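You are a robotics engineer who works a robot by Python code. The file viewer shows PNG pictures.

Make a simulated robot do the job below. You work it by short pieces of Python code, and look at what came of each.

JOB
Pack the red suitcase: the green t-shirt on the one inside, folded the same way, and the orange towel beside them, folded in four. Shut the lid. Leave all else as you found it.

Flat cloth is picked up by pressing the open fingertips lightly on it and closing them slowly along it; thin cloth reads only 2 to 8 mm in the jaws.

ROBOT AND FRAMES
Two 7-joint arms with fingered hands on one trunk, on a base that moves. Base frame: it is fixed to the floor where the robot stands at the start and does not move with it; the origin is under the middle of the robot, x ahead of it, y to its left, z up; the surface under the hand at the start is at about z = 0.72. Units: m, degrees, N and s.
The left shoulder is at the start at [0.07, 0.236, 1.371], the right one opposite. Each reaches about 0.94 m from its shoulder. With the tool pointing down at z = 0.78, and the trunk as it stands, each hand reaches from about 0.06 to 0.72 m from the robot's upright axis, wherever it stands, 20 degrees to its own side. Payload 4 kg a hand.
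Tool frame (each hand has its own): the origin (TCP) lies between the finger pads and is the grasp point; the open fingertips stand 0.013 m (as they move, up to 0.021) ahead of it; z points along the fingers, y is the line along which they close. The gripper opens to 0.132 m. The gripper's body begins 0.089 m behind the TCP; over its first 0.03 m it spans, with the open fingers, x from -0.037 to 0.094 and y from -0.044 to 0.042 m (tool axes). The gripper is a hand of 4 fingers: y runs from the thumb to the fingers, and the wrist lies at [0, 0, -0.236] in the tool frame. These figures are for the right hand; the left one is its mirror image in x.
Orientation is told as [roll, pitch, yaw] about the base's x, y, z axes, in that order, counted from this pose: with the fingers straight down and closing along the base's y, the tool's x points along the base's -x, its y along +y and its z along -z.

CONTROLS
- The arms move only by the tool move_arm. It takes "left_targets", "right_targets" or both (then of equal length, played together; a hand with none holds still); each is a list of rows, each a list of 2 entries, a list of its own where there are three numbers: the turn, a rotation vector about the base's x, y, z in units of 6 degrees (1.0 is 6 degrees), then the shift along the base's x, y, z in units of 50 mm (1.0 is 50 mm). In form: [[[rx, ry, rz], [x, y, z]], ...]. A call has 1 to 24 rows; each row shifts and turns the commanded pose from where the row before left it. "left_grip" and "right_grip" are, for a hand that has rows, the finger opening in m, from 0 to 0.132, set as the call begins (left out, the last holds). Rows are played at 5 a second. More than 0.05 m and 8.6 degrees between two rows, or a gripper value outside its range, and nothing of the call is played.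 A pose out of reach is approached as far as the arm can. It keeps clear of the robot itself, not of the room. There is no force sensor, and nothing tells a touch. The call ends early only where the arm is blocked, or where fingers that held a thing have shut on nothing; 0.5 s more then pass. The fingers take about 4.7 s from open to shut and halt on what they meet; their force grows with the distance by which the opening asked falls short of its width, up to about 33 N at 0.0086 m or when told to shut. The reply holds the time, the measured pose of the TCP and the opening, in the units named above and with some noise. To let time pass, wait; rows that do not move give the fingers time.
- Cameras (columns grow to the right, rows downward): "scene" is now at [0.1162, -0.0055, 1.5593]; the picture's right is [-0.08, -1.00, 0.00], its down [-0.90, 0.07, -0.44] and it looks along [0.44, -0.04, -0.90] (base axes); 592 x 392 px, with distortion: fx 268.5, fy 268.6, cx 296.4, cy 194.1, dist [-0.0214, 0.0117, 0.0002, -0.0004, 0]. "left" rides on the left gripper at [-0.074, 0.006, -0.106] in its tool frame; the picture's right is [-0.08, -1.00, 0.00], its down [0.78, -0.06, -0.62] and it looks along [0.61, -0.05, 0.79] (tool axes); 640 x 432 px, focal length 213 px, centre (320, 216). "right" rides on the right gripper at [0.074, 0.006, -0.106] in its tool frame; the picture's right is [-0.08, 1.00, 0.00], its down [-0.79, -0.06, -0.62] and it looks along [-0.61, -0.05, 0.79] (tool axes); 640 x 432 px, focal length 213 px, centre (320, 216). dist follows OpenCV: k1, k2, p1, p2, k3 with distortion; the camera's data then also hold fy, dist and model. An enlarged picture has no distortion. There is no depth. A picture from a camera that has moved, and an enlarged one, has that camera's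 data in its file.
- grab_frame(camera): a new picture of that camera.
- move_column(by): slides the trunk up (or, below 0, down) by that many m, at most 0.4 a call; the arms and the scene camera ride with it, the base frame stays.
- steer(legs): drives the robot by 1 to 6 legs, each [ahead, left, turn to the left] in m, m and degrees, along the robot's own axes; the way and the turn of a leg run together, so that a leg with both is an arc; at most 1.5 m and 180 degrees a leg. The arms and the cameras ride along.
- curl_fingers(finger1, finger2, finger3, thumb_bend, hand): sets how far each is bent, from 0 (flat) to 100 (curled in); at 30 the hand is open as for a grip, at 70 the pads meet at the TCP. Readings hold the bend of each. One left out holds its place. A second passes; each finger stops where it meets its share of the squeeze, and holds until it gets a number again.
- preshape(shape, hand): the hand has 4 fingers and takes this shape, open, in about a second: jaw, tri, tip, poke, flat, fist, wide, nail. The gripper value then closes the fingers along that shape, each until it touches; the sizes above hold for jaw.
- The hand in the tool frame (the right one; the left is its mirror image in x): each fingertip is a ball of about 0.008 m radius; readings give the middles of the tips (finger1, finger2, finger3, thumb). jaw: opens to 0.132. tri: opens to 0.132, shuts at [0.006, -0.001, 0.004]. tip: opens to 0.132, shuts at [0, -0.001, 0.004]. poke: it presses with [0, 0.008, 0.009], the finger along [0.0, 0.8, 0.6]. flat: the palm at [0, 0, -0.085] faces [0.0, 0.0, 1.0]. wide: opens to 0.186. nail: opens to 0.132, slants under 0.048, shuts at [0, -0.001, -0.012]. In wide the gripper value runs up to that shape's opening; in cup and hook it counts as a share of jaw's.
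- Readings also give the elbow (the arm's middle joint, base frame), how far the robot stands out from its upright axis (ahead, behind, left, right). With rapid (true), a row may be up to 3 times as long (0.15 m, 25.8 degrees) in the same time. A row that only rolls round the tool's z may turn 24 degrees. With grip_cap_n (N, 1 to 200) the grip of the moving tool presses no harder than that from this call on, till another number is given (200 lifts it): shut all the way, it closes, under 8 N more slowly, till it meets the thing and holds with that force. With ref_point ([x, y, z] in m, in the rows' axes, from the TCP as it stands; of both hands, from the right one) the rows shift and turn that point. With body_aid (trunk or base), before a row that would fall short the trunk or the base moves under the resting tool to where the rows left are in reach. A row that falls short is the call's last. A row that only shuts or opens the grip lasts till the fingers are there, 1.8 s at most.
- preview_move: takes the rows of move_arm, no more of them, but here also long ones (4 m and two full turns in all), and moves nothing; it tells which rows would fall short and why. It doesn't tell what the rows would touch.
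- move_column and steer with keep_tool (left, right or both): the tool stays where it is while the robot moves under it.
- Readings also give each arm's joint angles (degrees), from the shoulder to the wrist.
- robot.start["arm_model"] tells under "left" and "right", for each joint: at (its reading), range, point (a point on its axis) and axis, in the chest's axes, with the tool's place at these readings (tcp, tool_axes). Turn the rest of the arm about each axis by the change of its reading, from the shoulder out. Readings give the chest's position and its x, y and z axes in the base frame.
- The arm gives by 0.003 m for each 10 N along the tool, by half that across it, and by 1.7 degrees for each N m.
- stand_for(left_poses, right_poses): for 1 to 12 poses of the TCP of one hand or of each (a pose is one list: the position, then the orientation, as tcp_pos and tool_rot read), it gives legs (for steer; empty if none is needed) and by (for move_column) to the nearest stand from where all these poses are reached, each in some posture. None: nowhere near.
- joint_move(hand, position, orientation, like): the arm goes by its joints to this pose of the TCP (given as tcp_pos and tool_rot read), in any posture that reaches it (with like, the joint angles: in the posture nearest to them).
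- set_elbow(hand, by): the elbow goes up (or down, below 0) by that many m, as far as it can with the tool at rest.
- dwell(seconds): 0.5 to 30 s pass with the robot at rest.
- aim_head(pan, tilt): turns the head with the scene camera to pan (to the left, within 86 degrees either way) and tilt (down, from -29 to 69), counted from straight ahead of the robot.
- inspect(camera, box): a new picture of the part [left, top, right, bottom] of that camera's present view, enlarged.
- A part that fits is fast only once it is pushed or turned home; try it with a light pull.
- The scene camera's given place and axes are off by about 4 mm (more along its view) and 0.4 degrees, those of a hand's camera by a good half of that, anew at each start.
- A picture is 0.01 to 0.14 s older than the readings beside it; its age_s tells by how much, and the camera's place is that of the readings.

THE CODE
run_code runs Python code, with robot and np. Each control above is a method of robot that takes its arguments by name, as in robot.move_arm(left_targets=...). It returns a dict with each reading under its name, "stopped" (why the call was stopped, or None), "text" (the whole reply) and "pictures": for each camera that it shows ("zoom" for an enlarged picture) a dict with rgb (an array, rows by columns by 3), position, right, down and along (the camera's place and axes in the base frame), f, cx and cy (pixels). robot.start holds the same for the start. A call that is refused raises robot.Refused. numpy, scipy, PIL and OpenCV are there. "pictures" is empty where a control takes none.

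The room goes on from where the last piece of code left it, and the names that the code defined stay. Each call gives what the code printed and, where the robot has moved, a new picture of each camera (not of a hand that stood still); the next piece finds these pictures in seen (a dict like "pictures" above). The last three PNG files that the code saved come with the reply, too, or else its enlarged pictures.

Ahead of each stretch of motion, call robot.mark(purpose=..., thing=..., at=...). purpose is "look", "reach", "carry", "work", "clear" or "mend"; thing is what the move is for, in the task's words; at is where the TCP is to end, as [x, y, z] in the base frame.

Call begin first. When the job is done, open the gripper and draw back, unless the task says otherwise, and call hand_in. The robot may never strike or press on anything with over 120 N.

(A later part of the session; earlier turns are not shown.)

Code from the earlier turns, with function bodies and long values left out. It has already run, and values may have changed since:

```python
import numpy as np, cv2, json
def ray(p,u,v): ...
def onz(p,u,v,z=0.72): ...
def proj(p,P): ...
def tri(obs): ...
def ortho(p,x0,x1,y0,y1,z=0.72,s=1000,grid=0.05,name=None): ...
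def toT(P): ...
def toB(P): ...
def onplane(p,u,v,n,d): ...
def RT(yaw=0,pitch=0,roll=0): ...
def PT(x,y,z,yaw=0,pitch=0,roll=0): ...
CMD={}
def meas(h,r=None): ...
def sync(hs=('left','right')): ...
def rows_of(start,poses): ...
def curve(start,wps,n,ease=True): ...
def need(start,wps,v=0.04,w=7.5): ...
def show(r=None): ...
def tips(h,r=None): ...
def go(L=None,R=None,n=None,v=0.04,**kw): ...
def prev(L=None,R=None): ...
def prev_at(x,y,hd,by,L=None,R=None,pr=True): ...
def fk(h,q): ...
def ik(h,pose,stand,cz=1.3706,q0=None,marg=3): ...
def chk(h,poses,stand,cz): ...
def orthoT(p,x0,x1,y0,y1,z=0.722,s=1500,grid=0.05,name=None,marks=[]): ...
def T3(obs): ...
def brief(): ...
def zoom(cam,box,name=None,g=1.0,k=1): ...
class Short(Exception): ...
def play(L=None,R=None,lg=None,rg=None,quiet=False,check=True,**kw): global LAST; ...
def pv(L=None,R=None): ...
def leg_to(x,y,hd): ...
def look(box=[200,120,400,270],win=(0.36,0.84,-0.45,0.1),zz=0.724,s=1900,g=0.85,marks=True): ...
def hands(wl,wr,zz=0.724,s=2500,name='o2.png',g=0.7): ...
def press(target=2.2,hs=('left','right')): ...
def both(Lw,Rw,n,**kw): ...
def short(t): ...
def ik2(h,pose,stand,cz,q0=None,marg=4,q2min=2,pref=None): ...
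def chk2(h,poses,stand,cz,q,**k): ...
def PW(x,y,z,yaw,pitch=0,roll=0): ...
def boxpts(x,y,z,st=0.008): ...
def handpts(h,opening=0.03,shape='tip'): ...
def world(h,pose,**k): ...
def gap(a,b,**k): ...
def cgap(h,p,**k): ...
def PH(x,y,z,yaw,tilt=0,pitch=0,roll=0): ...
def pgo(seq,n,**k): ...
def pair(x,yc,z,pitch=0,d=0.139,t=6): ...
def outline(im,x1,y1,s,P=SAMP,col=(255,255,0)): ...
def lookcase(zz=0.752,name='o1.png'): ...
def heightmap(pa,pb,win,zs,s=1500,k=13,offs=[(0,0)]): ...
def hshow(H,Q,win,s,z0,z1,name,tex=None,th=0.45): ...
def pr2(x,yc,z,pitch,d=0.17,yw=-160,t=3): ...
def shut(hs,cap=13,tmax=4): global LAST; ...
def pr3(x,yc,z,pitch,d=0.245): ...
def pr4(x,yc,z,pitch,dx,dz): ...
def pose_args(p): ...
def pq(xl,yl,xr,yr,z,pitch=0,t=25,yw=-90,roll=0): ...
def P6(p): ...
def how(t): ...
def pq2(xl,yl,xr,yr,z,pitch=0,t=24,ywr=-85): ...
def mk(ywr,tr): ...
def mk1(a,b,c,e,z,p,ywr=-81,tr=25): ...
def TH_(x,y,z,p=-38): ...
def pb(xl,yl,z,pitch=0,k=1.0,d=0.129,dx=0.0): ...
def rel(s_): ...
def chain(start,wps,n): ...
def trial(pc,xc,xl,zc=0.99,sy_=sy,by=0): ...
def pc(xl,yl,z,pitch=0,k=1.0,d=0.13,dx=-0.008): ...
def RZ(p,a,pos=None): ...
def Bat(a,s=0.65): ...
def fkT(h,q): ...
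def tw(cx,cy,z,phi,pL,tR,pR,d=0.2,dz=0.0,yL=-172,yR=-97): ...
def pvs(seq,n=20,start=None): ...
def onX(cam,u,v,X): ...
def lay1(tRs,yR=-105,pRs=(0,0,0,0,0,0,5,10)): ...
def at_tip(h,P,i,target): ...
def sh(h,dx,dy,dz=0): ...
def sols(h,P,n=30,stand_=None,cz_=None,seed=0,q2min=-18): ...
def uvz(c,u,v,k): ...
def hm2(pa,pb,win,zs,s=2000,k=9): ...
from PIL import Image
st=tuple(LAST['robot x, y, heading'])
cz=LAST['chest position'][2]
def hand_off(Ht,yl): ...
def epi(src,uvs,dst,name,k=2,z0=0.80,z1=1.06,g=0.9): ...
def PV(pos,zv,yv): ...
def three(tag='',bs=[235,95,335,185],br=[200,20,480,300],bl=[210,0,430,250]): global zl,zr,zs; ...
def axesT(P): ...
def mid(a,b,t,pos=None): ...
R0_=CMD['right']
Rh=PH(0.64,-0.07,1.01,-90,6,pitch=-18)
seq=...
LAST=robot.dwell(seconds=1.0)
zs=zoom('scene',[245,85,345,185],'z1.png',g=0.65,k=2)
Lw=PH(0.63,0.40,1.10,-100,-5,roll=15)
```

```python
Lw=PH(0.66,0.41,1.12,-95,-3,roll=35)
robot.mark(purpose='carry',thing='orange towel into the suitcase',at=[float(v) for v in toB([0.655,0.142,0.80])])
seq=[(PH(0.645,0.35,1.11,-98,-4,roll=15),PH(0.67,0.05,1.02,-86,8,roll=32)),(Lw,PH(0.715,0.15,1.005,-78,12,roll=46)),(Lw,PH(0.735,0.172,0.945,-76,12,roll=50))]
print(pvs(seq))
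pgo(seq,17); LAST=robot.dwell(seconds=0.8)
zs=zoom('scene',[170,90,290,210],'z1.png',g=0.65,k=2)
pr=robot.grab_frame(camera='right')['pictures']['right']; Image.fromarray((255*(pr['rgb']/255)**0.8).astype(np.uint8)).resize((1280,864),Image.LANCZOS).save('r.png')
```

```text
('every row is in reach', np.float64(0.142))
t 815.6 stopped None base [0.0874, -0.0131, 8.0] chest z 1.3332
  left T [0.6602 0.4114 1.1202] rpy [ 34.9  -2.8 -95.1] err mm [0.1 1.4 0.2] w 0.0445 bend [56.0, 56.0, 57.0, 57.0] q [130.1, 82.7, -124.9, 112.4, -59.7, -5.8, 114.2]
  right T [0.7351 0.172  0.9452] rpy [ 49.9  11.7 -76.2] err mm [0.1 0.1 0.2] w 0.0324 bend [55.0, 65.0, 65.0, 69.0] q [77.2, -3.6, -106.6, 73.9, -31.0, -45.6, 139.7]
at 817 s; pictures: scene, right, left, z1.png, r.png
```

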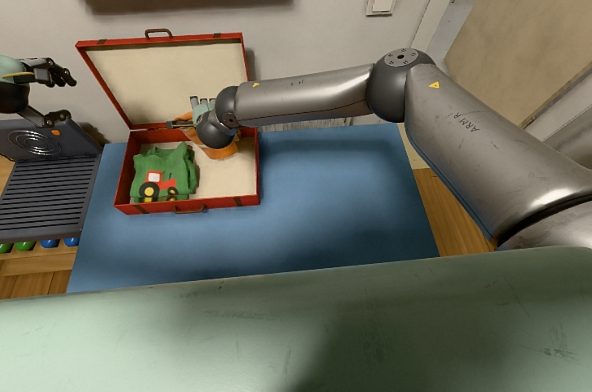

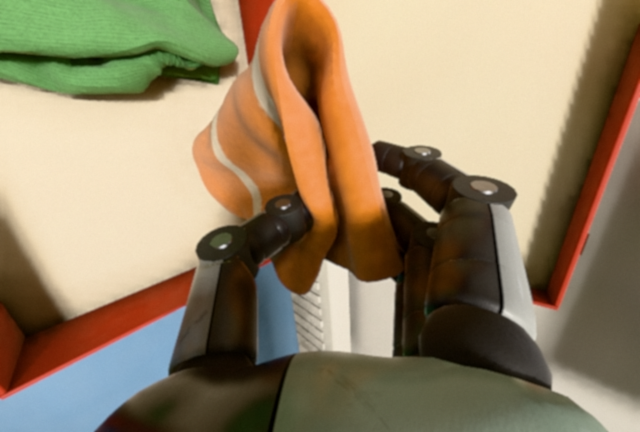

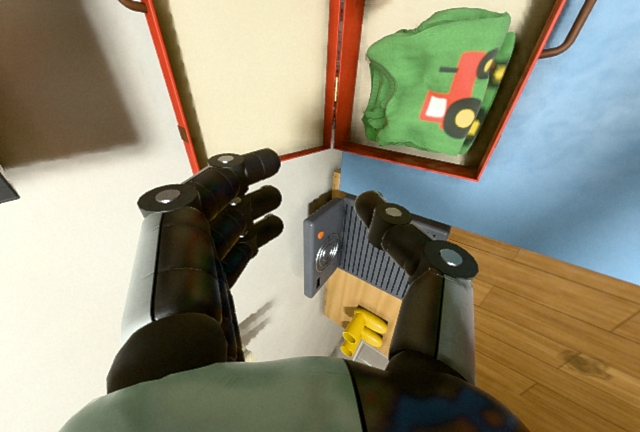

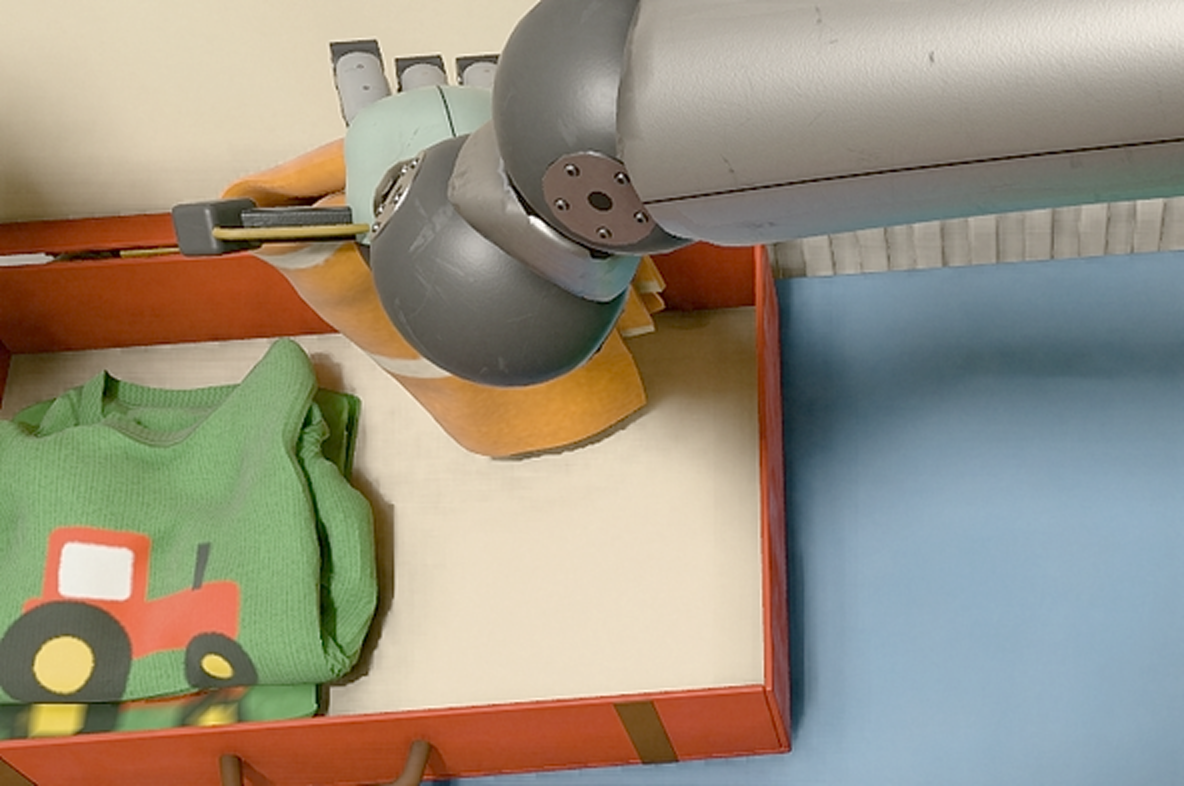

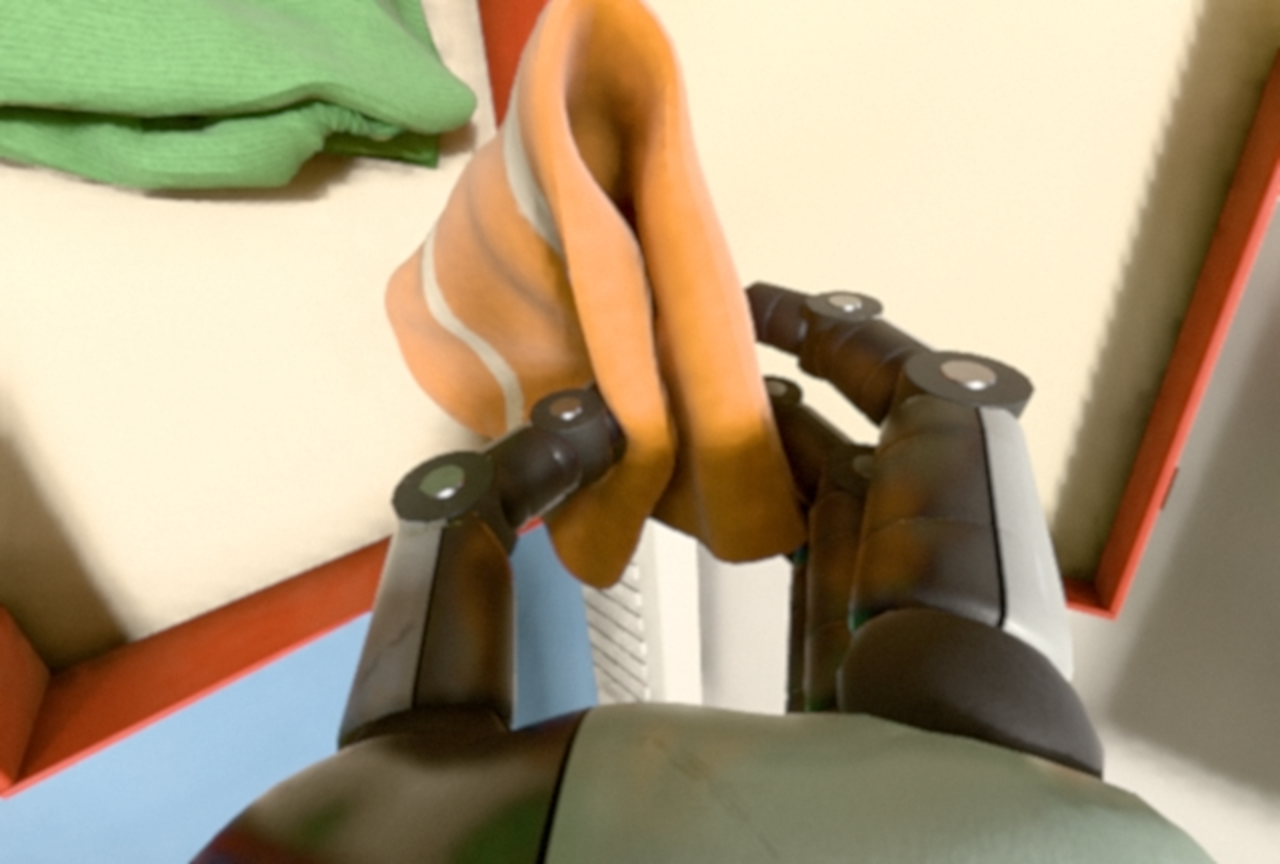

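```python
print(T3([(zs,478/2,452/2),(pr,390/2,285/2)]))
print('stripe at fold',T3([(zs,385/2,362/2),(pr,428/2,245/2)]))
zr=zoom('right',[170,90,330,260],'z2.png',g=0.9,k=2)
epi(zs,[(480,453),(560,447),(646,404),(654,330),(664,305)],zr,'z2.png',z0=0.72,z1=0.9)
```

```text
(array([0.7441, 0.217 , 0.7328]), array([0.0013, 0.0013]))
stripe at fold (array([0.7265, 0.2297, 0.8395]), array([0.0022, 0.0022]))
at 817 s; pictures: z2.png
```

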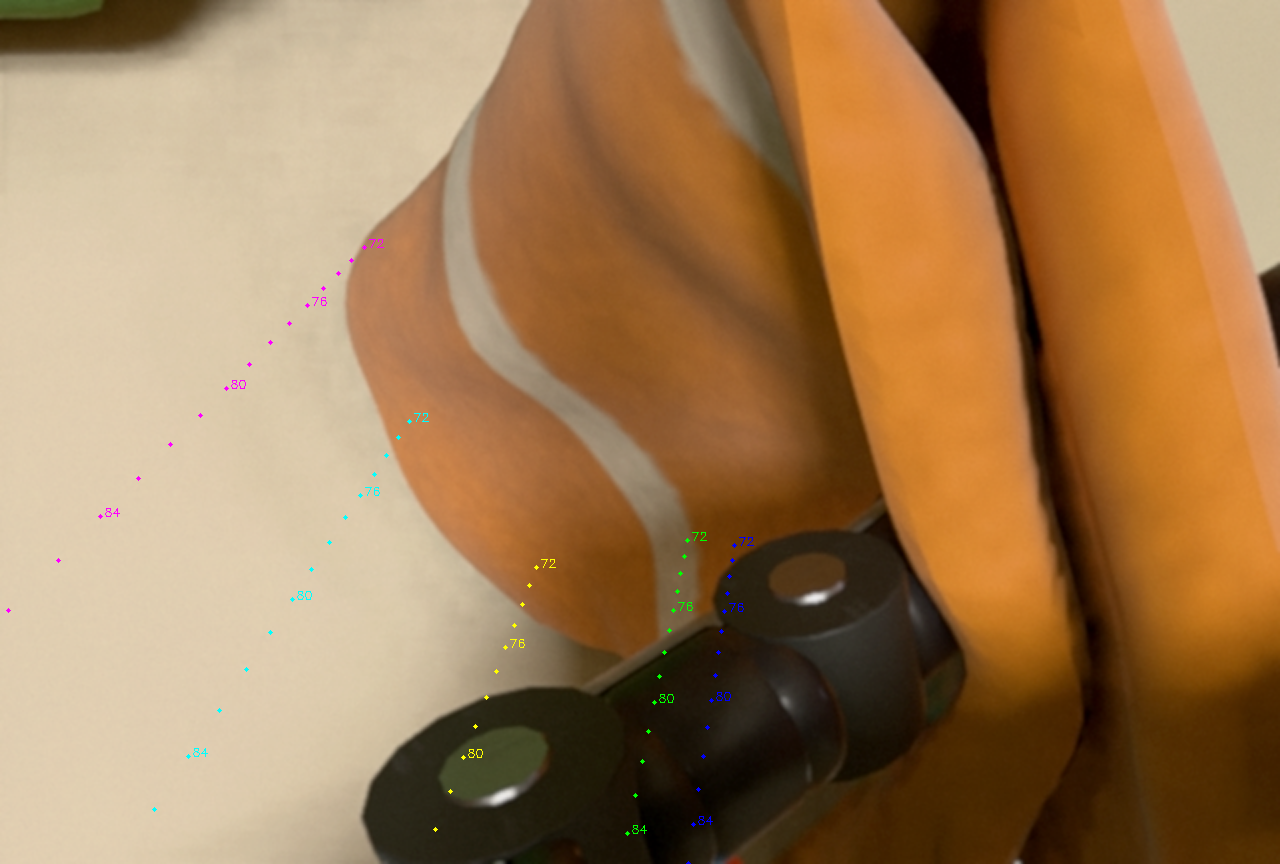

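```python
for uv,z in (((646,404),0.745),((654,330),0.78),((664,305),0.78)): print(toT(onz(zs,uv[0]/2,uv[1]/2,z)).round(3))
W=[PH(0.765,0.172,0.955,-76,12,roll=50),PH(0.788,0.172,0.952,-76,12,roll=50)]
go(None,W,n=5); LAST=robot.dwell(seconds=0.6)
def two(bs=[170,90,290,210],br=[100,40,420,330]):
    global zs,zr
    zs=zoom('scene',bs,'z1.png',g=0.65,k=2); zr=zoom('right',br,'z2.png',g=0.9,k=2)
W=[PH(0.78,0.17,0.932,-76,12,roll=50),PH(0.74,0.165,0.916,-76,12,roll=50),PH(0.705,0.16,0.895,-76,12,roll=50)]
go(None,W,n=8)
two()
```

```text
[0.758 0.126 0.745]
[0.779 0.115 0.78 ]
[0.795 0.11  0.78 ]
t 818.3 stopped None base [0.0874, -0.0131, 8.0] chest z 1.3336
  left T [0.6602 0.4114 1.1202] rpy [ 34.9  -2.8 -95.1] err mm [-0.   1.4  0.2] w 0.0445 bend [56.0, 56.0, 57.0, 57.0] q [130.1, 82.7, -124.9, 112.5, -59.7, -5.8, 114.1]
  right T [0.7887 0.172  0.952 ] rpy [ 49.9  11.7 -76.2] err mm [0.7 0.1 0. ] w 0.0324 bend [55.0, 65.0, 65.0, 69.0] q [78.2, -6.5, -106.9, 62.2, -28.6, -36.6, 135.7]
t 821.5 stopped None base [0.0874, -0.0131, 8.0] chest z 1.3341
  left T [0.6601 0.4115 1.12  ] rpy [ 34.9  -2.8 -95.1] err mm [-0.1  1.5  0. ] w 0.0445 bend [56.0, 56.0, 57.0, 57.0] q [130.0, 82.7, -124.9, 112.4, -59.5, -5.8, 114.1]
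  right T [0.7052 0.1605 0.8953] rpy [ 49.9  11.8 -76.2] err mm [0.1 0.6 0.3] w 0.0324 bend [55.0, 65.0, 65.0, 69.0] q [73.8, -2.9, -112.7, 76.1, -24.0, -48.7, 139.2]
at 822 s; pictures: scene, right, z1.png, z2.png
```

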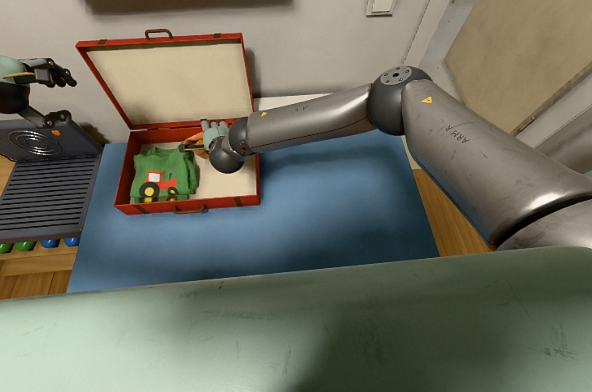

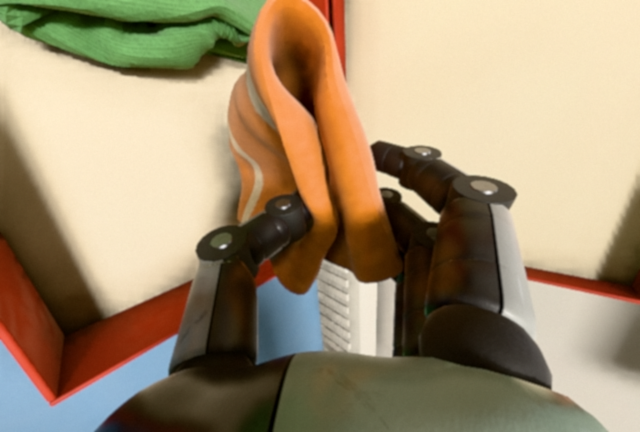

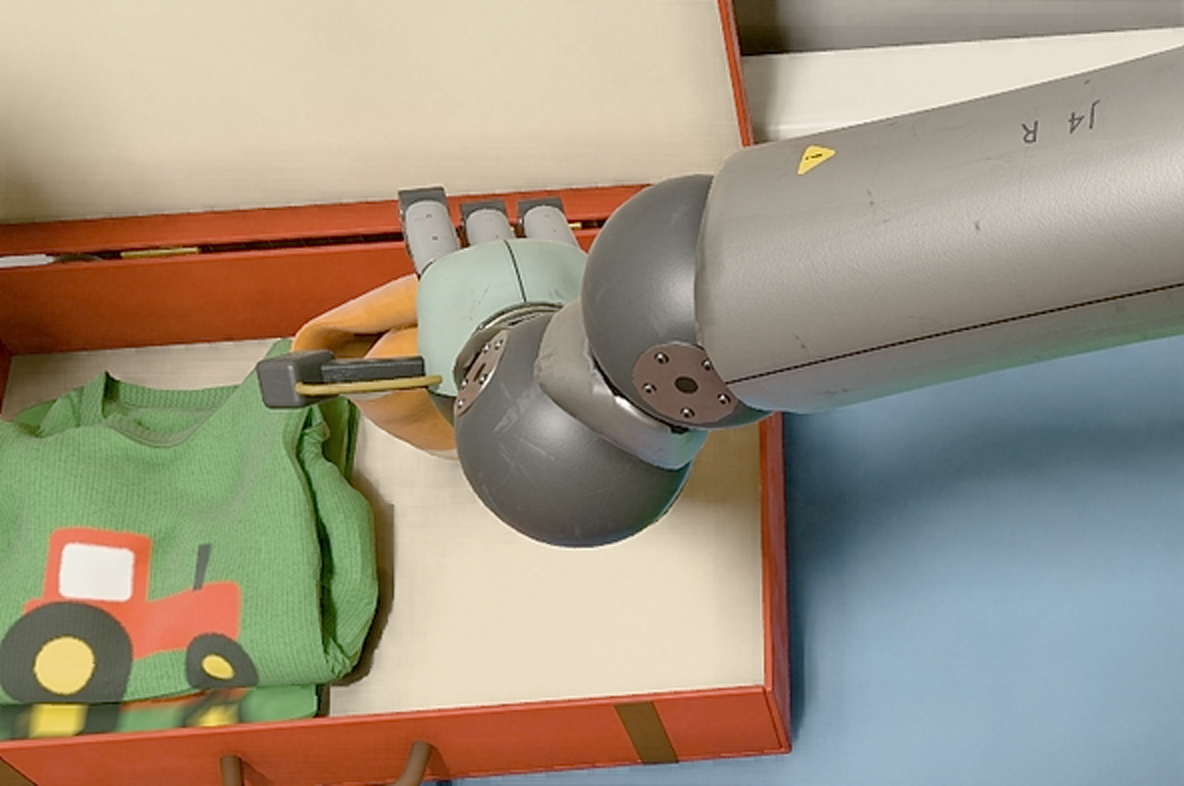

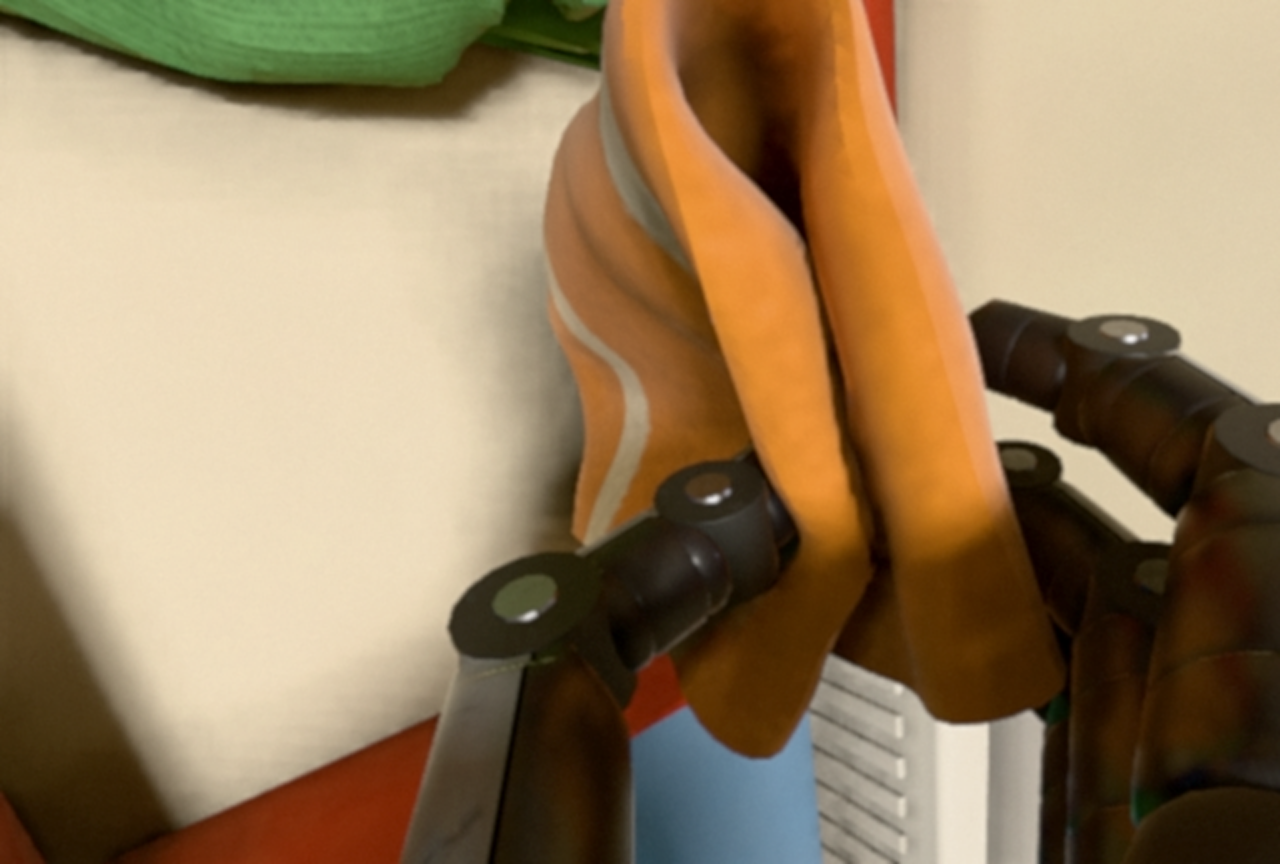

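```python
W=[PH(0.672,0.153,0.865,-77,10,roll=50),PH(0.648,0.145,0.825,-80,6,roll=50)]
print([round(cgap('right',w,opening=0.012,shape='jaw'),3) for w in W])
go(None,W,n=7)
two(br=[100,0,520,330])
```

```text
[np.float64(0.073), np.float64(0.027)]
t 824.3 stopped None base [0.0874, -0.0131, 8.0] chest z 1.3333
  left T [0.6602 0.4114 1.1202] rpy [ 34.9  -2.8 -95.1] err mm [-0.   1.4  0.2] w 0.0445 bend [56.0, 56.0, 57.0, 57.0] q [130.0, 82.6, -124.9, 112.3, -59.6, -5.8, 114.2]
  right T [0.6479 0.1449 0.8253] rpy [ 50.2   5.8 -80.1] err mm [-0.1 -0.2  0.3] w 0.0322 bend [55.0, 65.0, 65.0, 69.0] q [65.8, -6.6, -117.5, 74.5, -23.7, -60.2, 140.3]
at 824 s; pictures: scene, right, z1.png, z2.png
```

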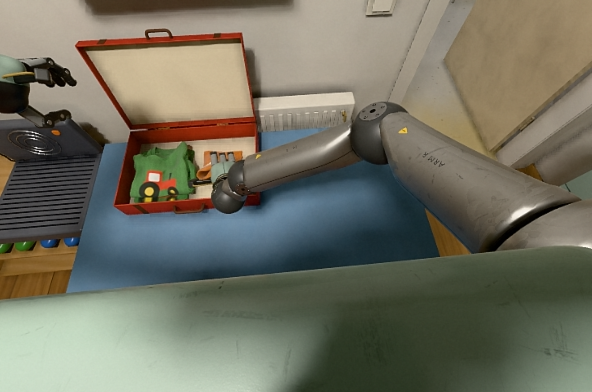

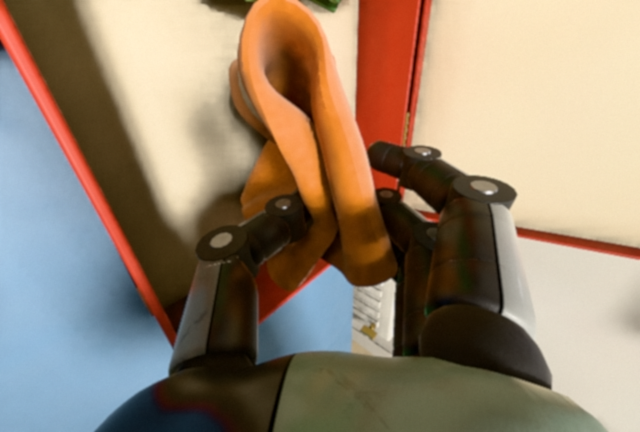

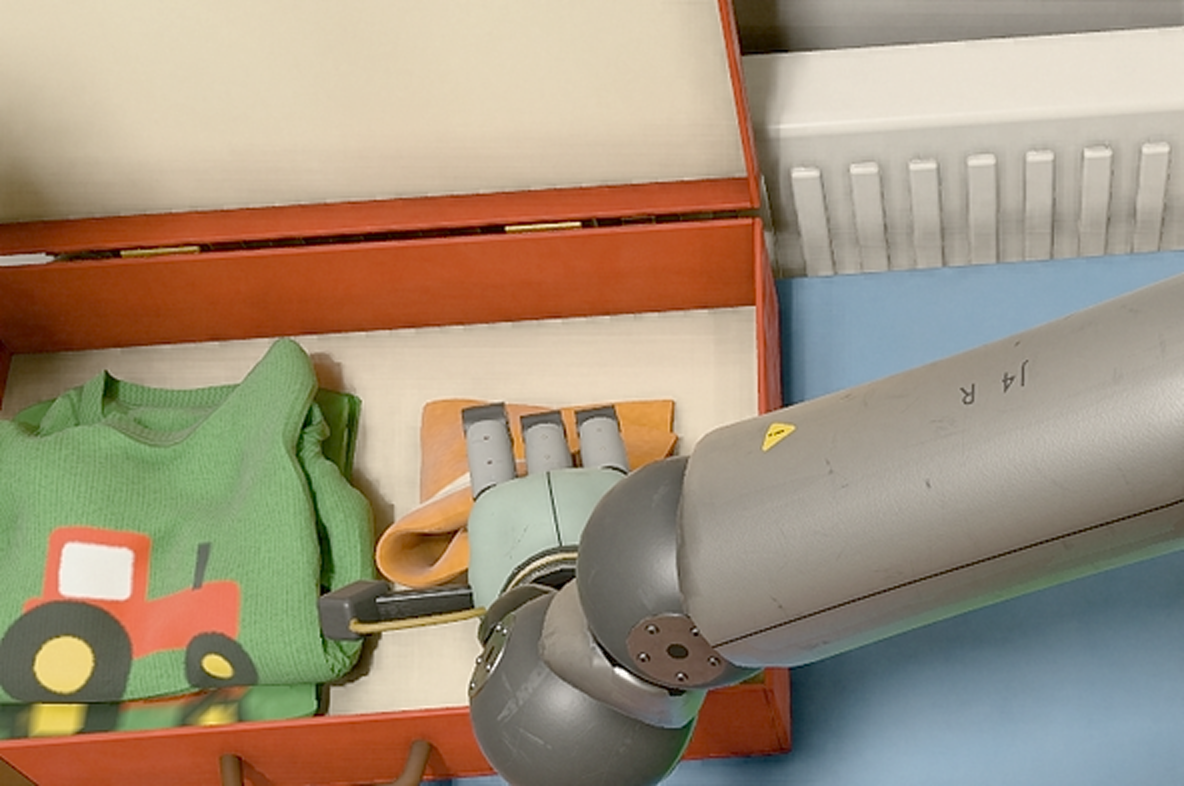

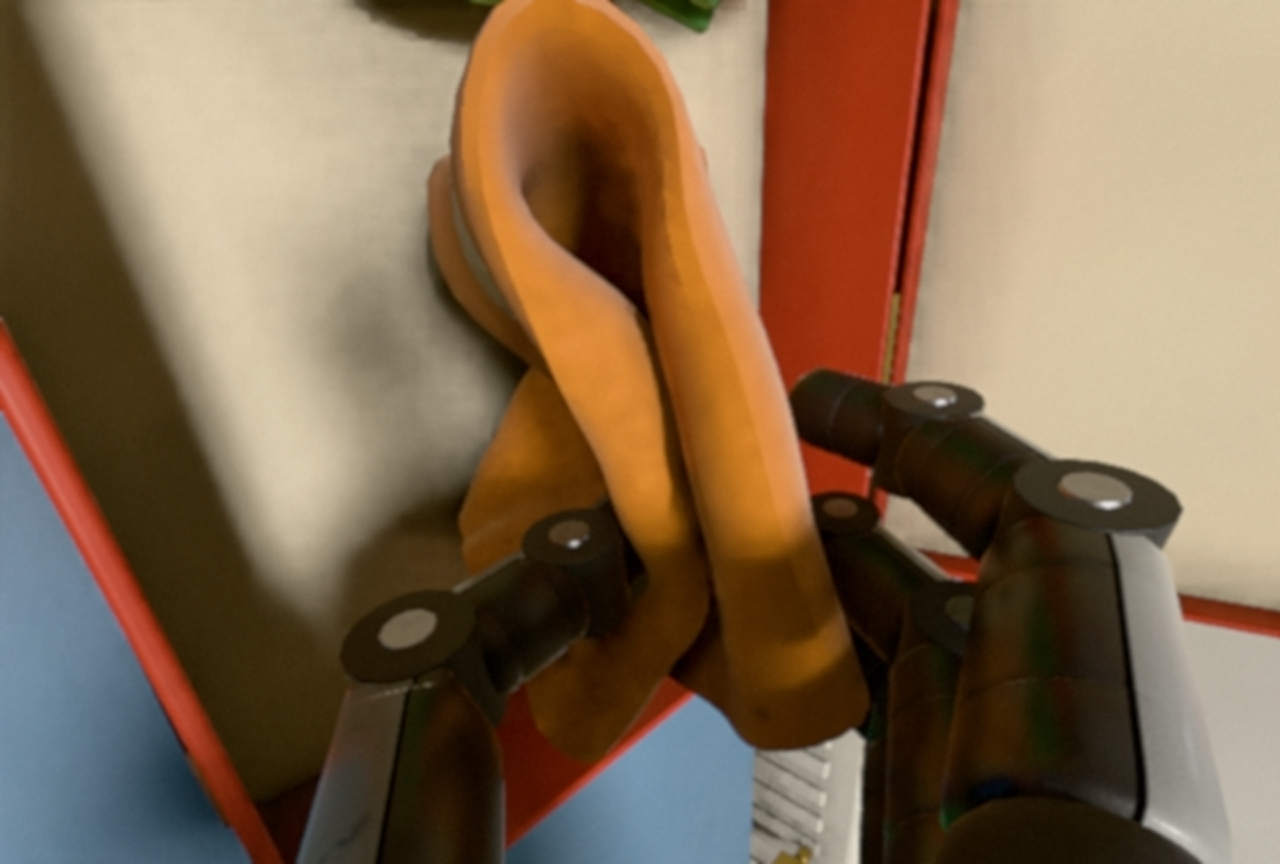

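```python
W=[PH(0.652,0.143,0.80,-82,4,roll=48),PH(0.66,0.141,0.772,-84,2,roll=42)]
print([round(cgap('right',w,opening=0.012,shape='jaw'),3) for w in W])
go(None,W,n=6)
two(br=[100,0,520,330],bs=[180,120,280,220])
```

```text
[np.float64(0.015), np.float64(0.011)]
t 826.0 stopped None base [0.0874, -0.0131, 8.0] chest z 1.3347
  left T [0.6598 0.4115 1.1202] rpy [ 34.9  -2.8 -95.1] err mm [-0.4  1.5  0.2] w 0.0445 bend [56.0, 56.0, 57.0, 57.0] q [129.9, 82.6, -125.0, 112.3, -59.4, -5.9, 114.1]
  right T [0.659  0.142  0.7727] rpy [ 42.    2.  -83.9] err mm [-1.1  0.8  0.7] w 0.0322 bend [55.0, 65.0, 64.0, 69.0] q [59.0, -12.0, -112.2, 57.1, -30.1, -52.0, 136.3]
at 826 s; pictures: scene, right, z1.png, z2.png
```

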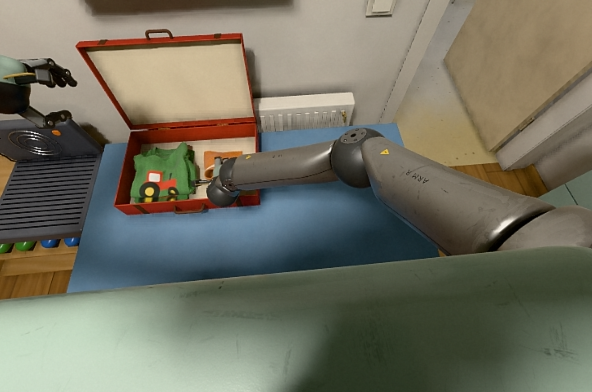

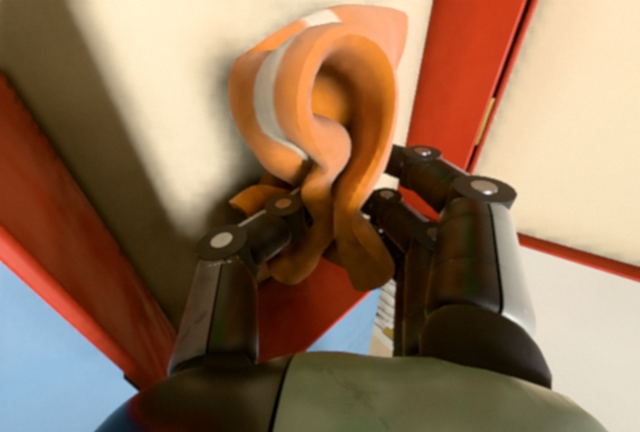

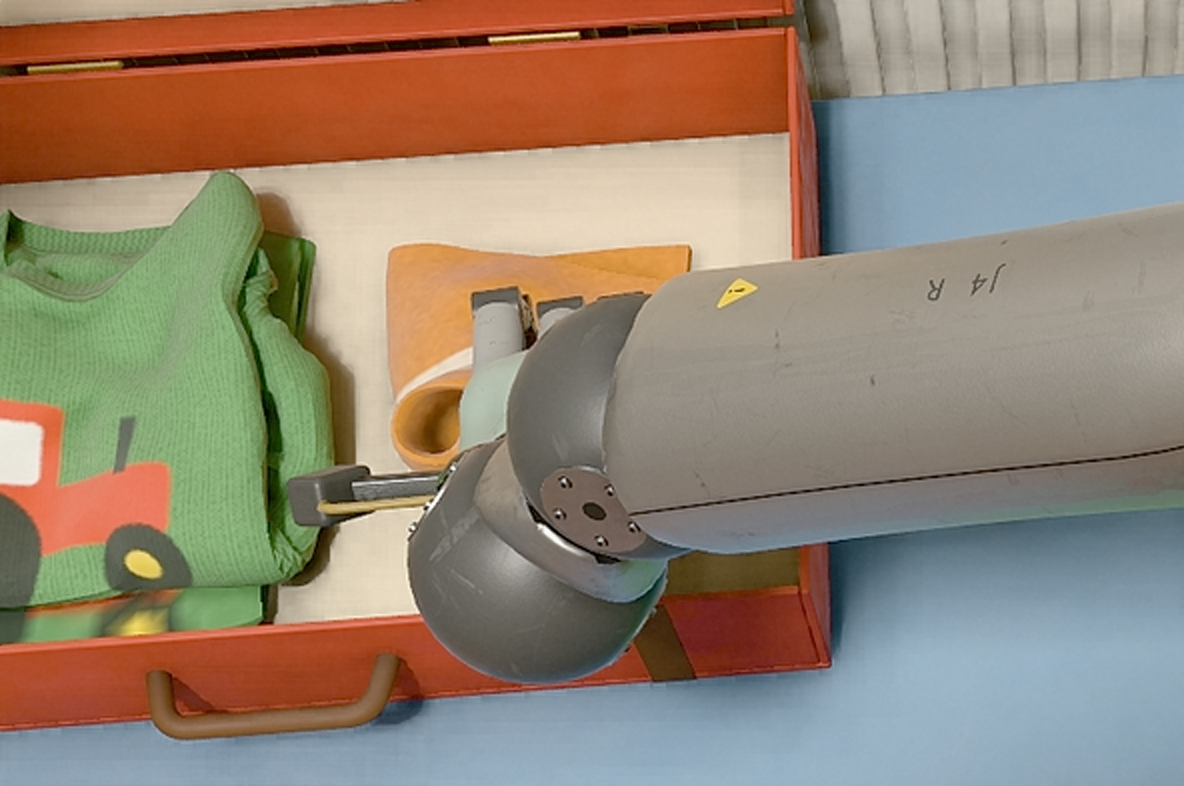

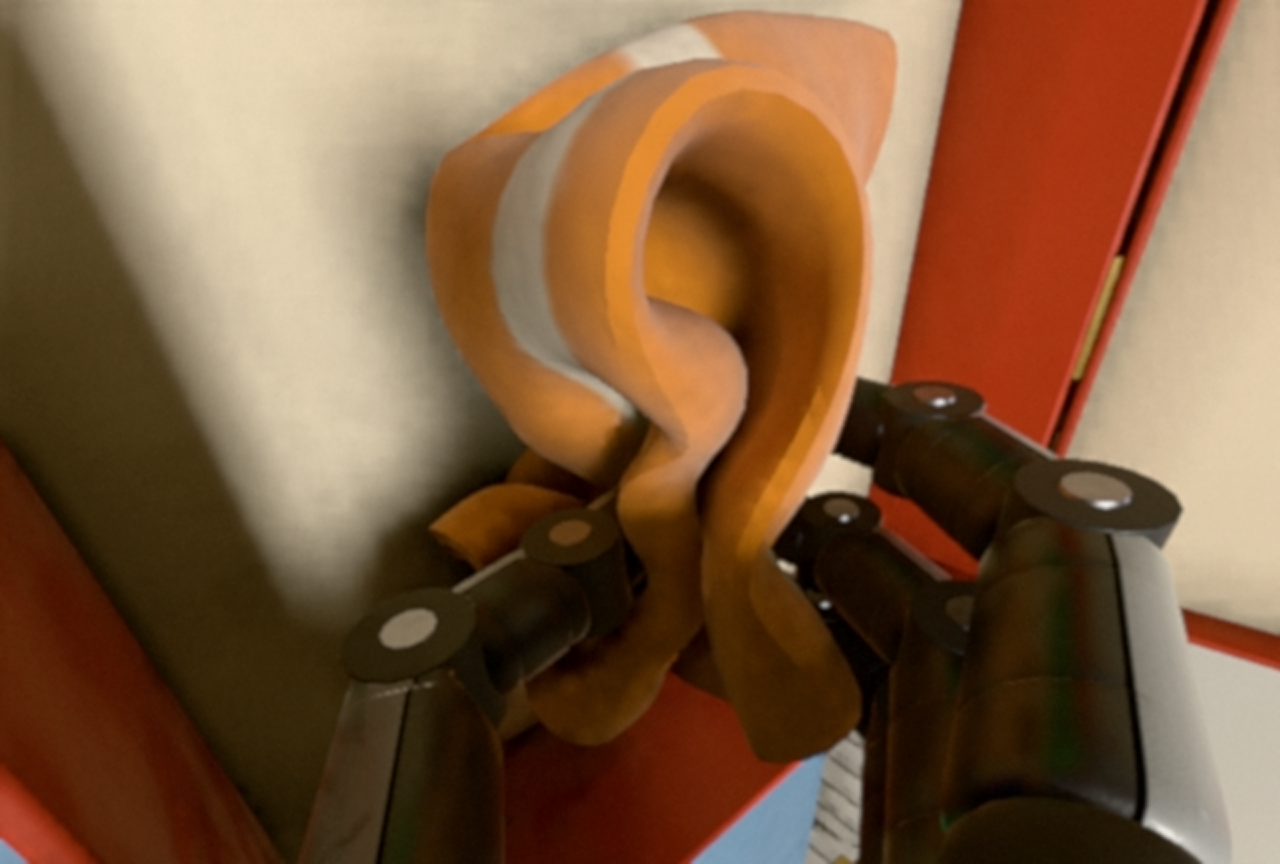

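```python
W=[PH(0.655,0.143,0.83,-80,6,roll=50),PH(0.715,0.152,0.91,-77,11,roll=52),PH(0.775,0.158,0.962,-76,12,roll=54),PH(0.818,0.158,0.955,-76,12,roll=54)]
print(pv(None,W),[round(cgap('right',w,opening=0.012,shape='jaw'),3) for w in W])
go(None,W,n=13); LAST=robot.dwell(seconds=0.6)
two(br=[100,0,520,330],bs=[180,90,280,190])
```

```text
every row is in reach [np.float64(0.035), np.float64(0.121), np.float64(0.071), np.float64(0.027)]
t 829.2 stopped None base [0.0874, -0.0131, 8.0] chest z 1.333
  left T [0.66   0.4115 1.1202] rpy [ 34.9  -2.8 -95.1] err mm [-0.2  1.5  0.2] w 0.0445 bend [56.0, 56.0, 57.0, 57.0] q [130.1, 82.8, -124.8, 112.4, -59.8, -5.8, 114.1]
  right T [0.8177 0.1579 0.9552] rpy [ 54.1  11.9 -76. ] err mm [-0.3 -0.2  0.2] w 0.032 bend [55.0, 64.0, 64.0, 70.0] q [78.5, -5.8, -110.4, 59.8, -22.0, -35.8, 133.7]
at 830 s; pictures: scene, right, z1.png, z2.png
```

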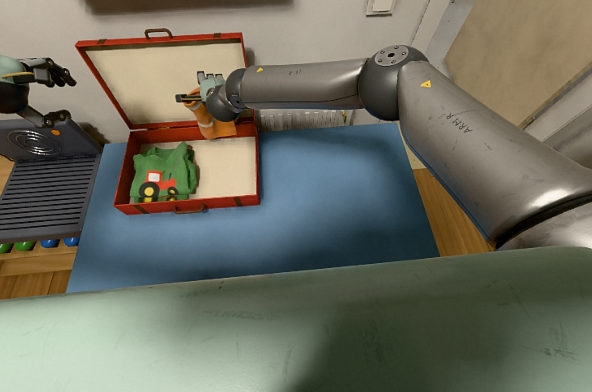

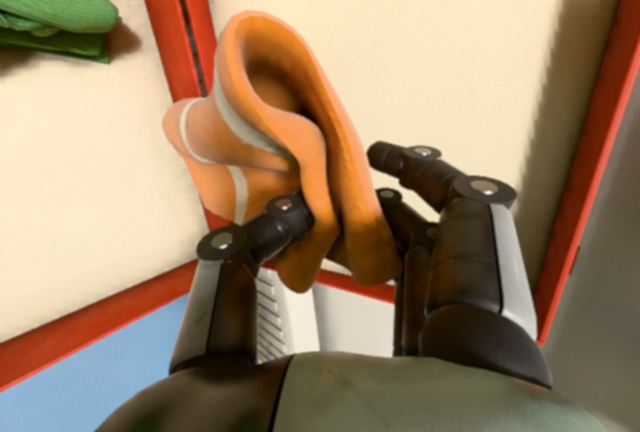

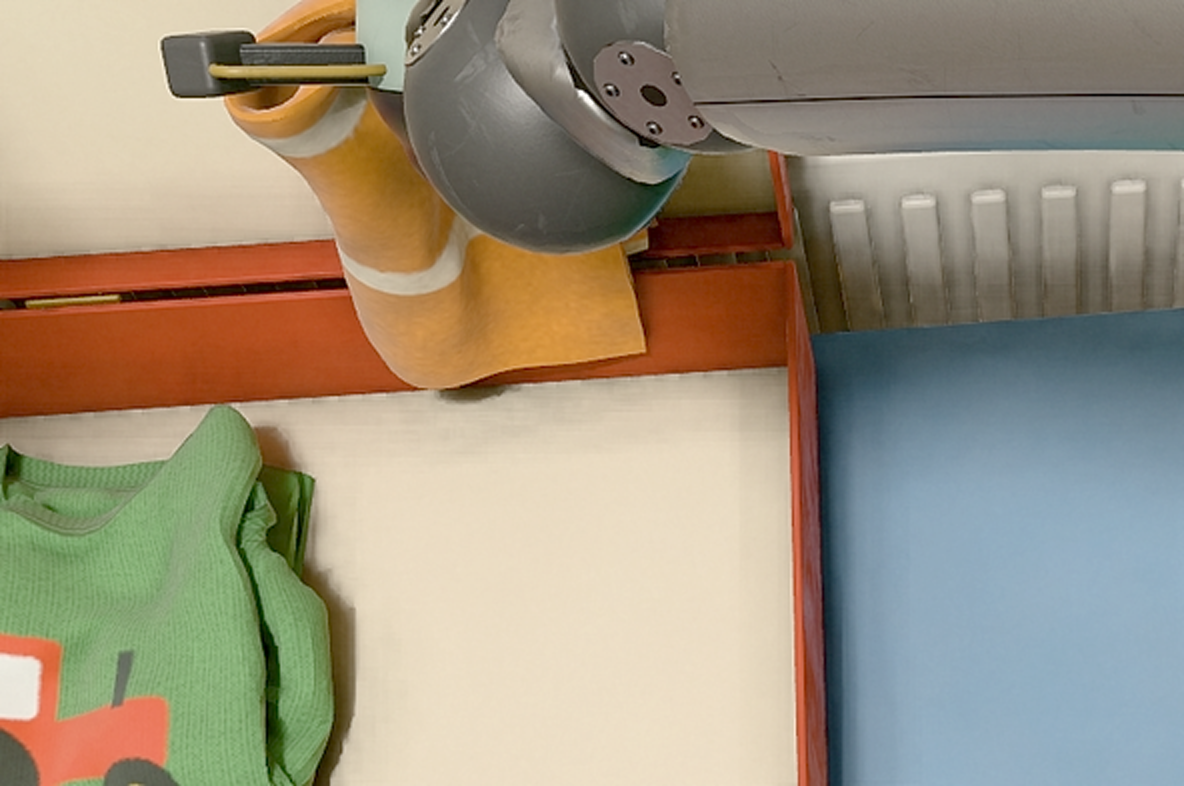

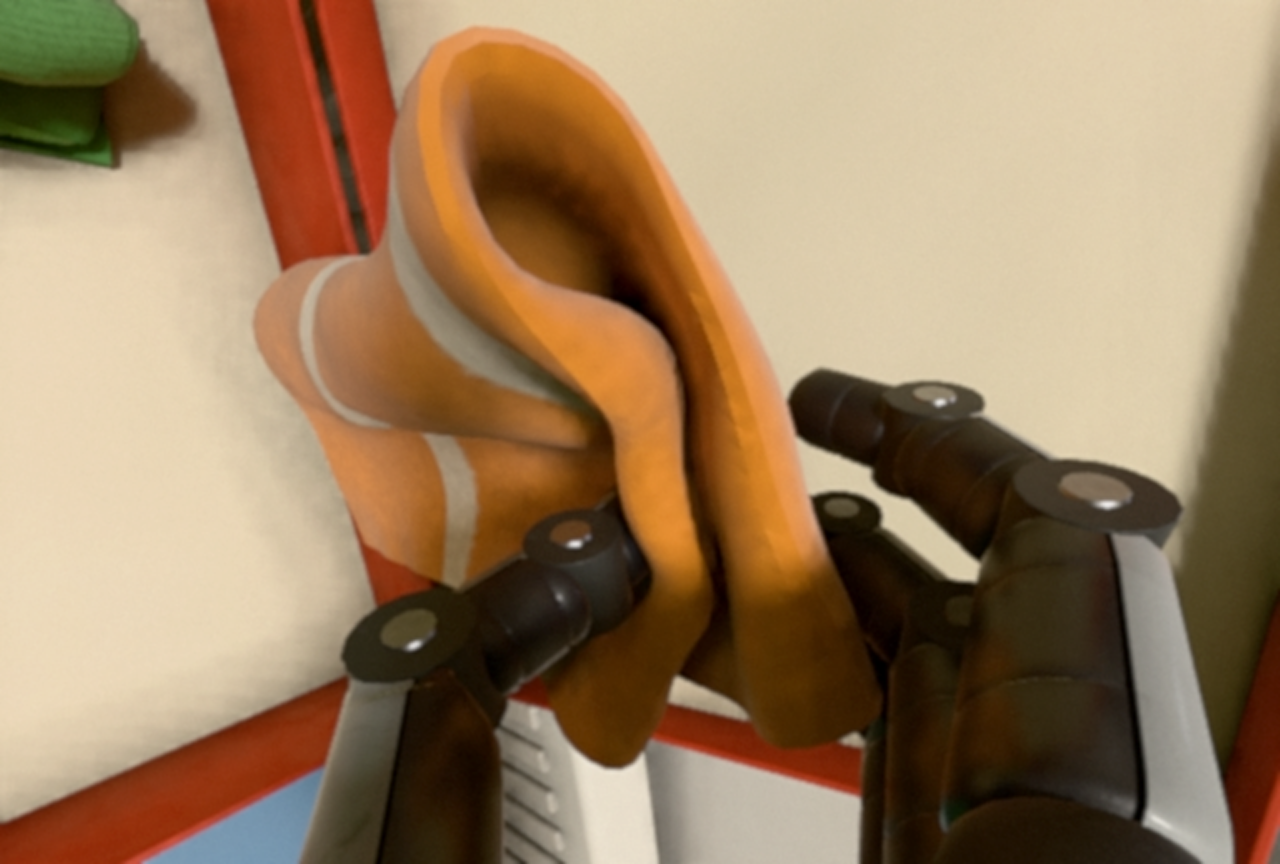

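```python
W=[PH(0.808,0.168,0.948,-76,12,roll=54),PH(0.795,0.17,0.935,-76,12,roll=54)]
go(None,W,n=4); LAST=robot.dwell(seconds=0.5)
two(br=[100,0,520,330],bs=[180,90,280,190])
```

```text
t 831.3 stopped None base [0.0874, -0.0131, 8.0] chest z 1.333
  left T [0.6601 0.4118 1.1199] rpy [ 34.9  -2.8 -95.1] err mm [-0.1  1.8 -0.1] w 0.0445 bend [56.0, 56.0, 57.0, 57.0] q [130.1, 82.7, -124.8, 112.4, -59.7, -5.8, 114.1]
  right T [0.795  0.1701 0.9344] rpy [ 54.1  11.8 -76. ] err mm [-0.   0.1 -0.6] w 0.032 bend [55.0, 64.0, 64.0, 70.0] q [76.1, -6.9, -111.1, 60.8, -20.4, -39.0, 133.4]
at 833 s; pictures: scene, right, z1.png, z2.png
```

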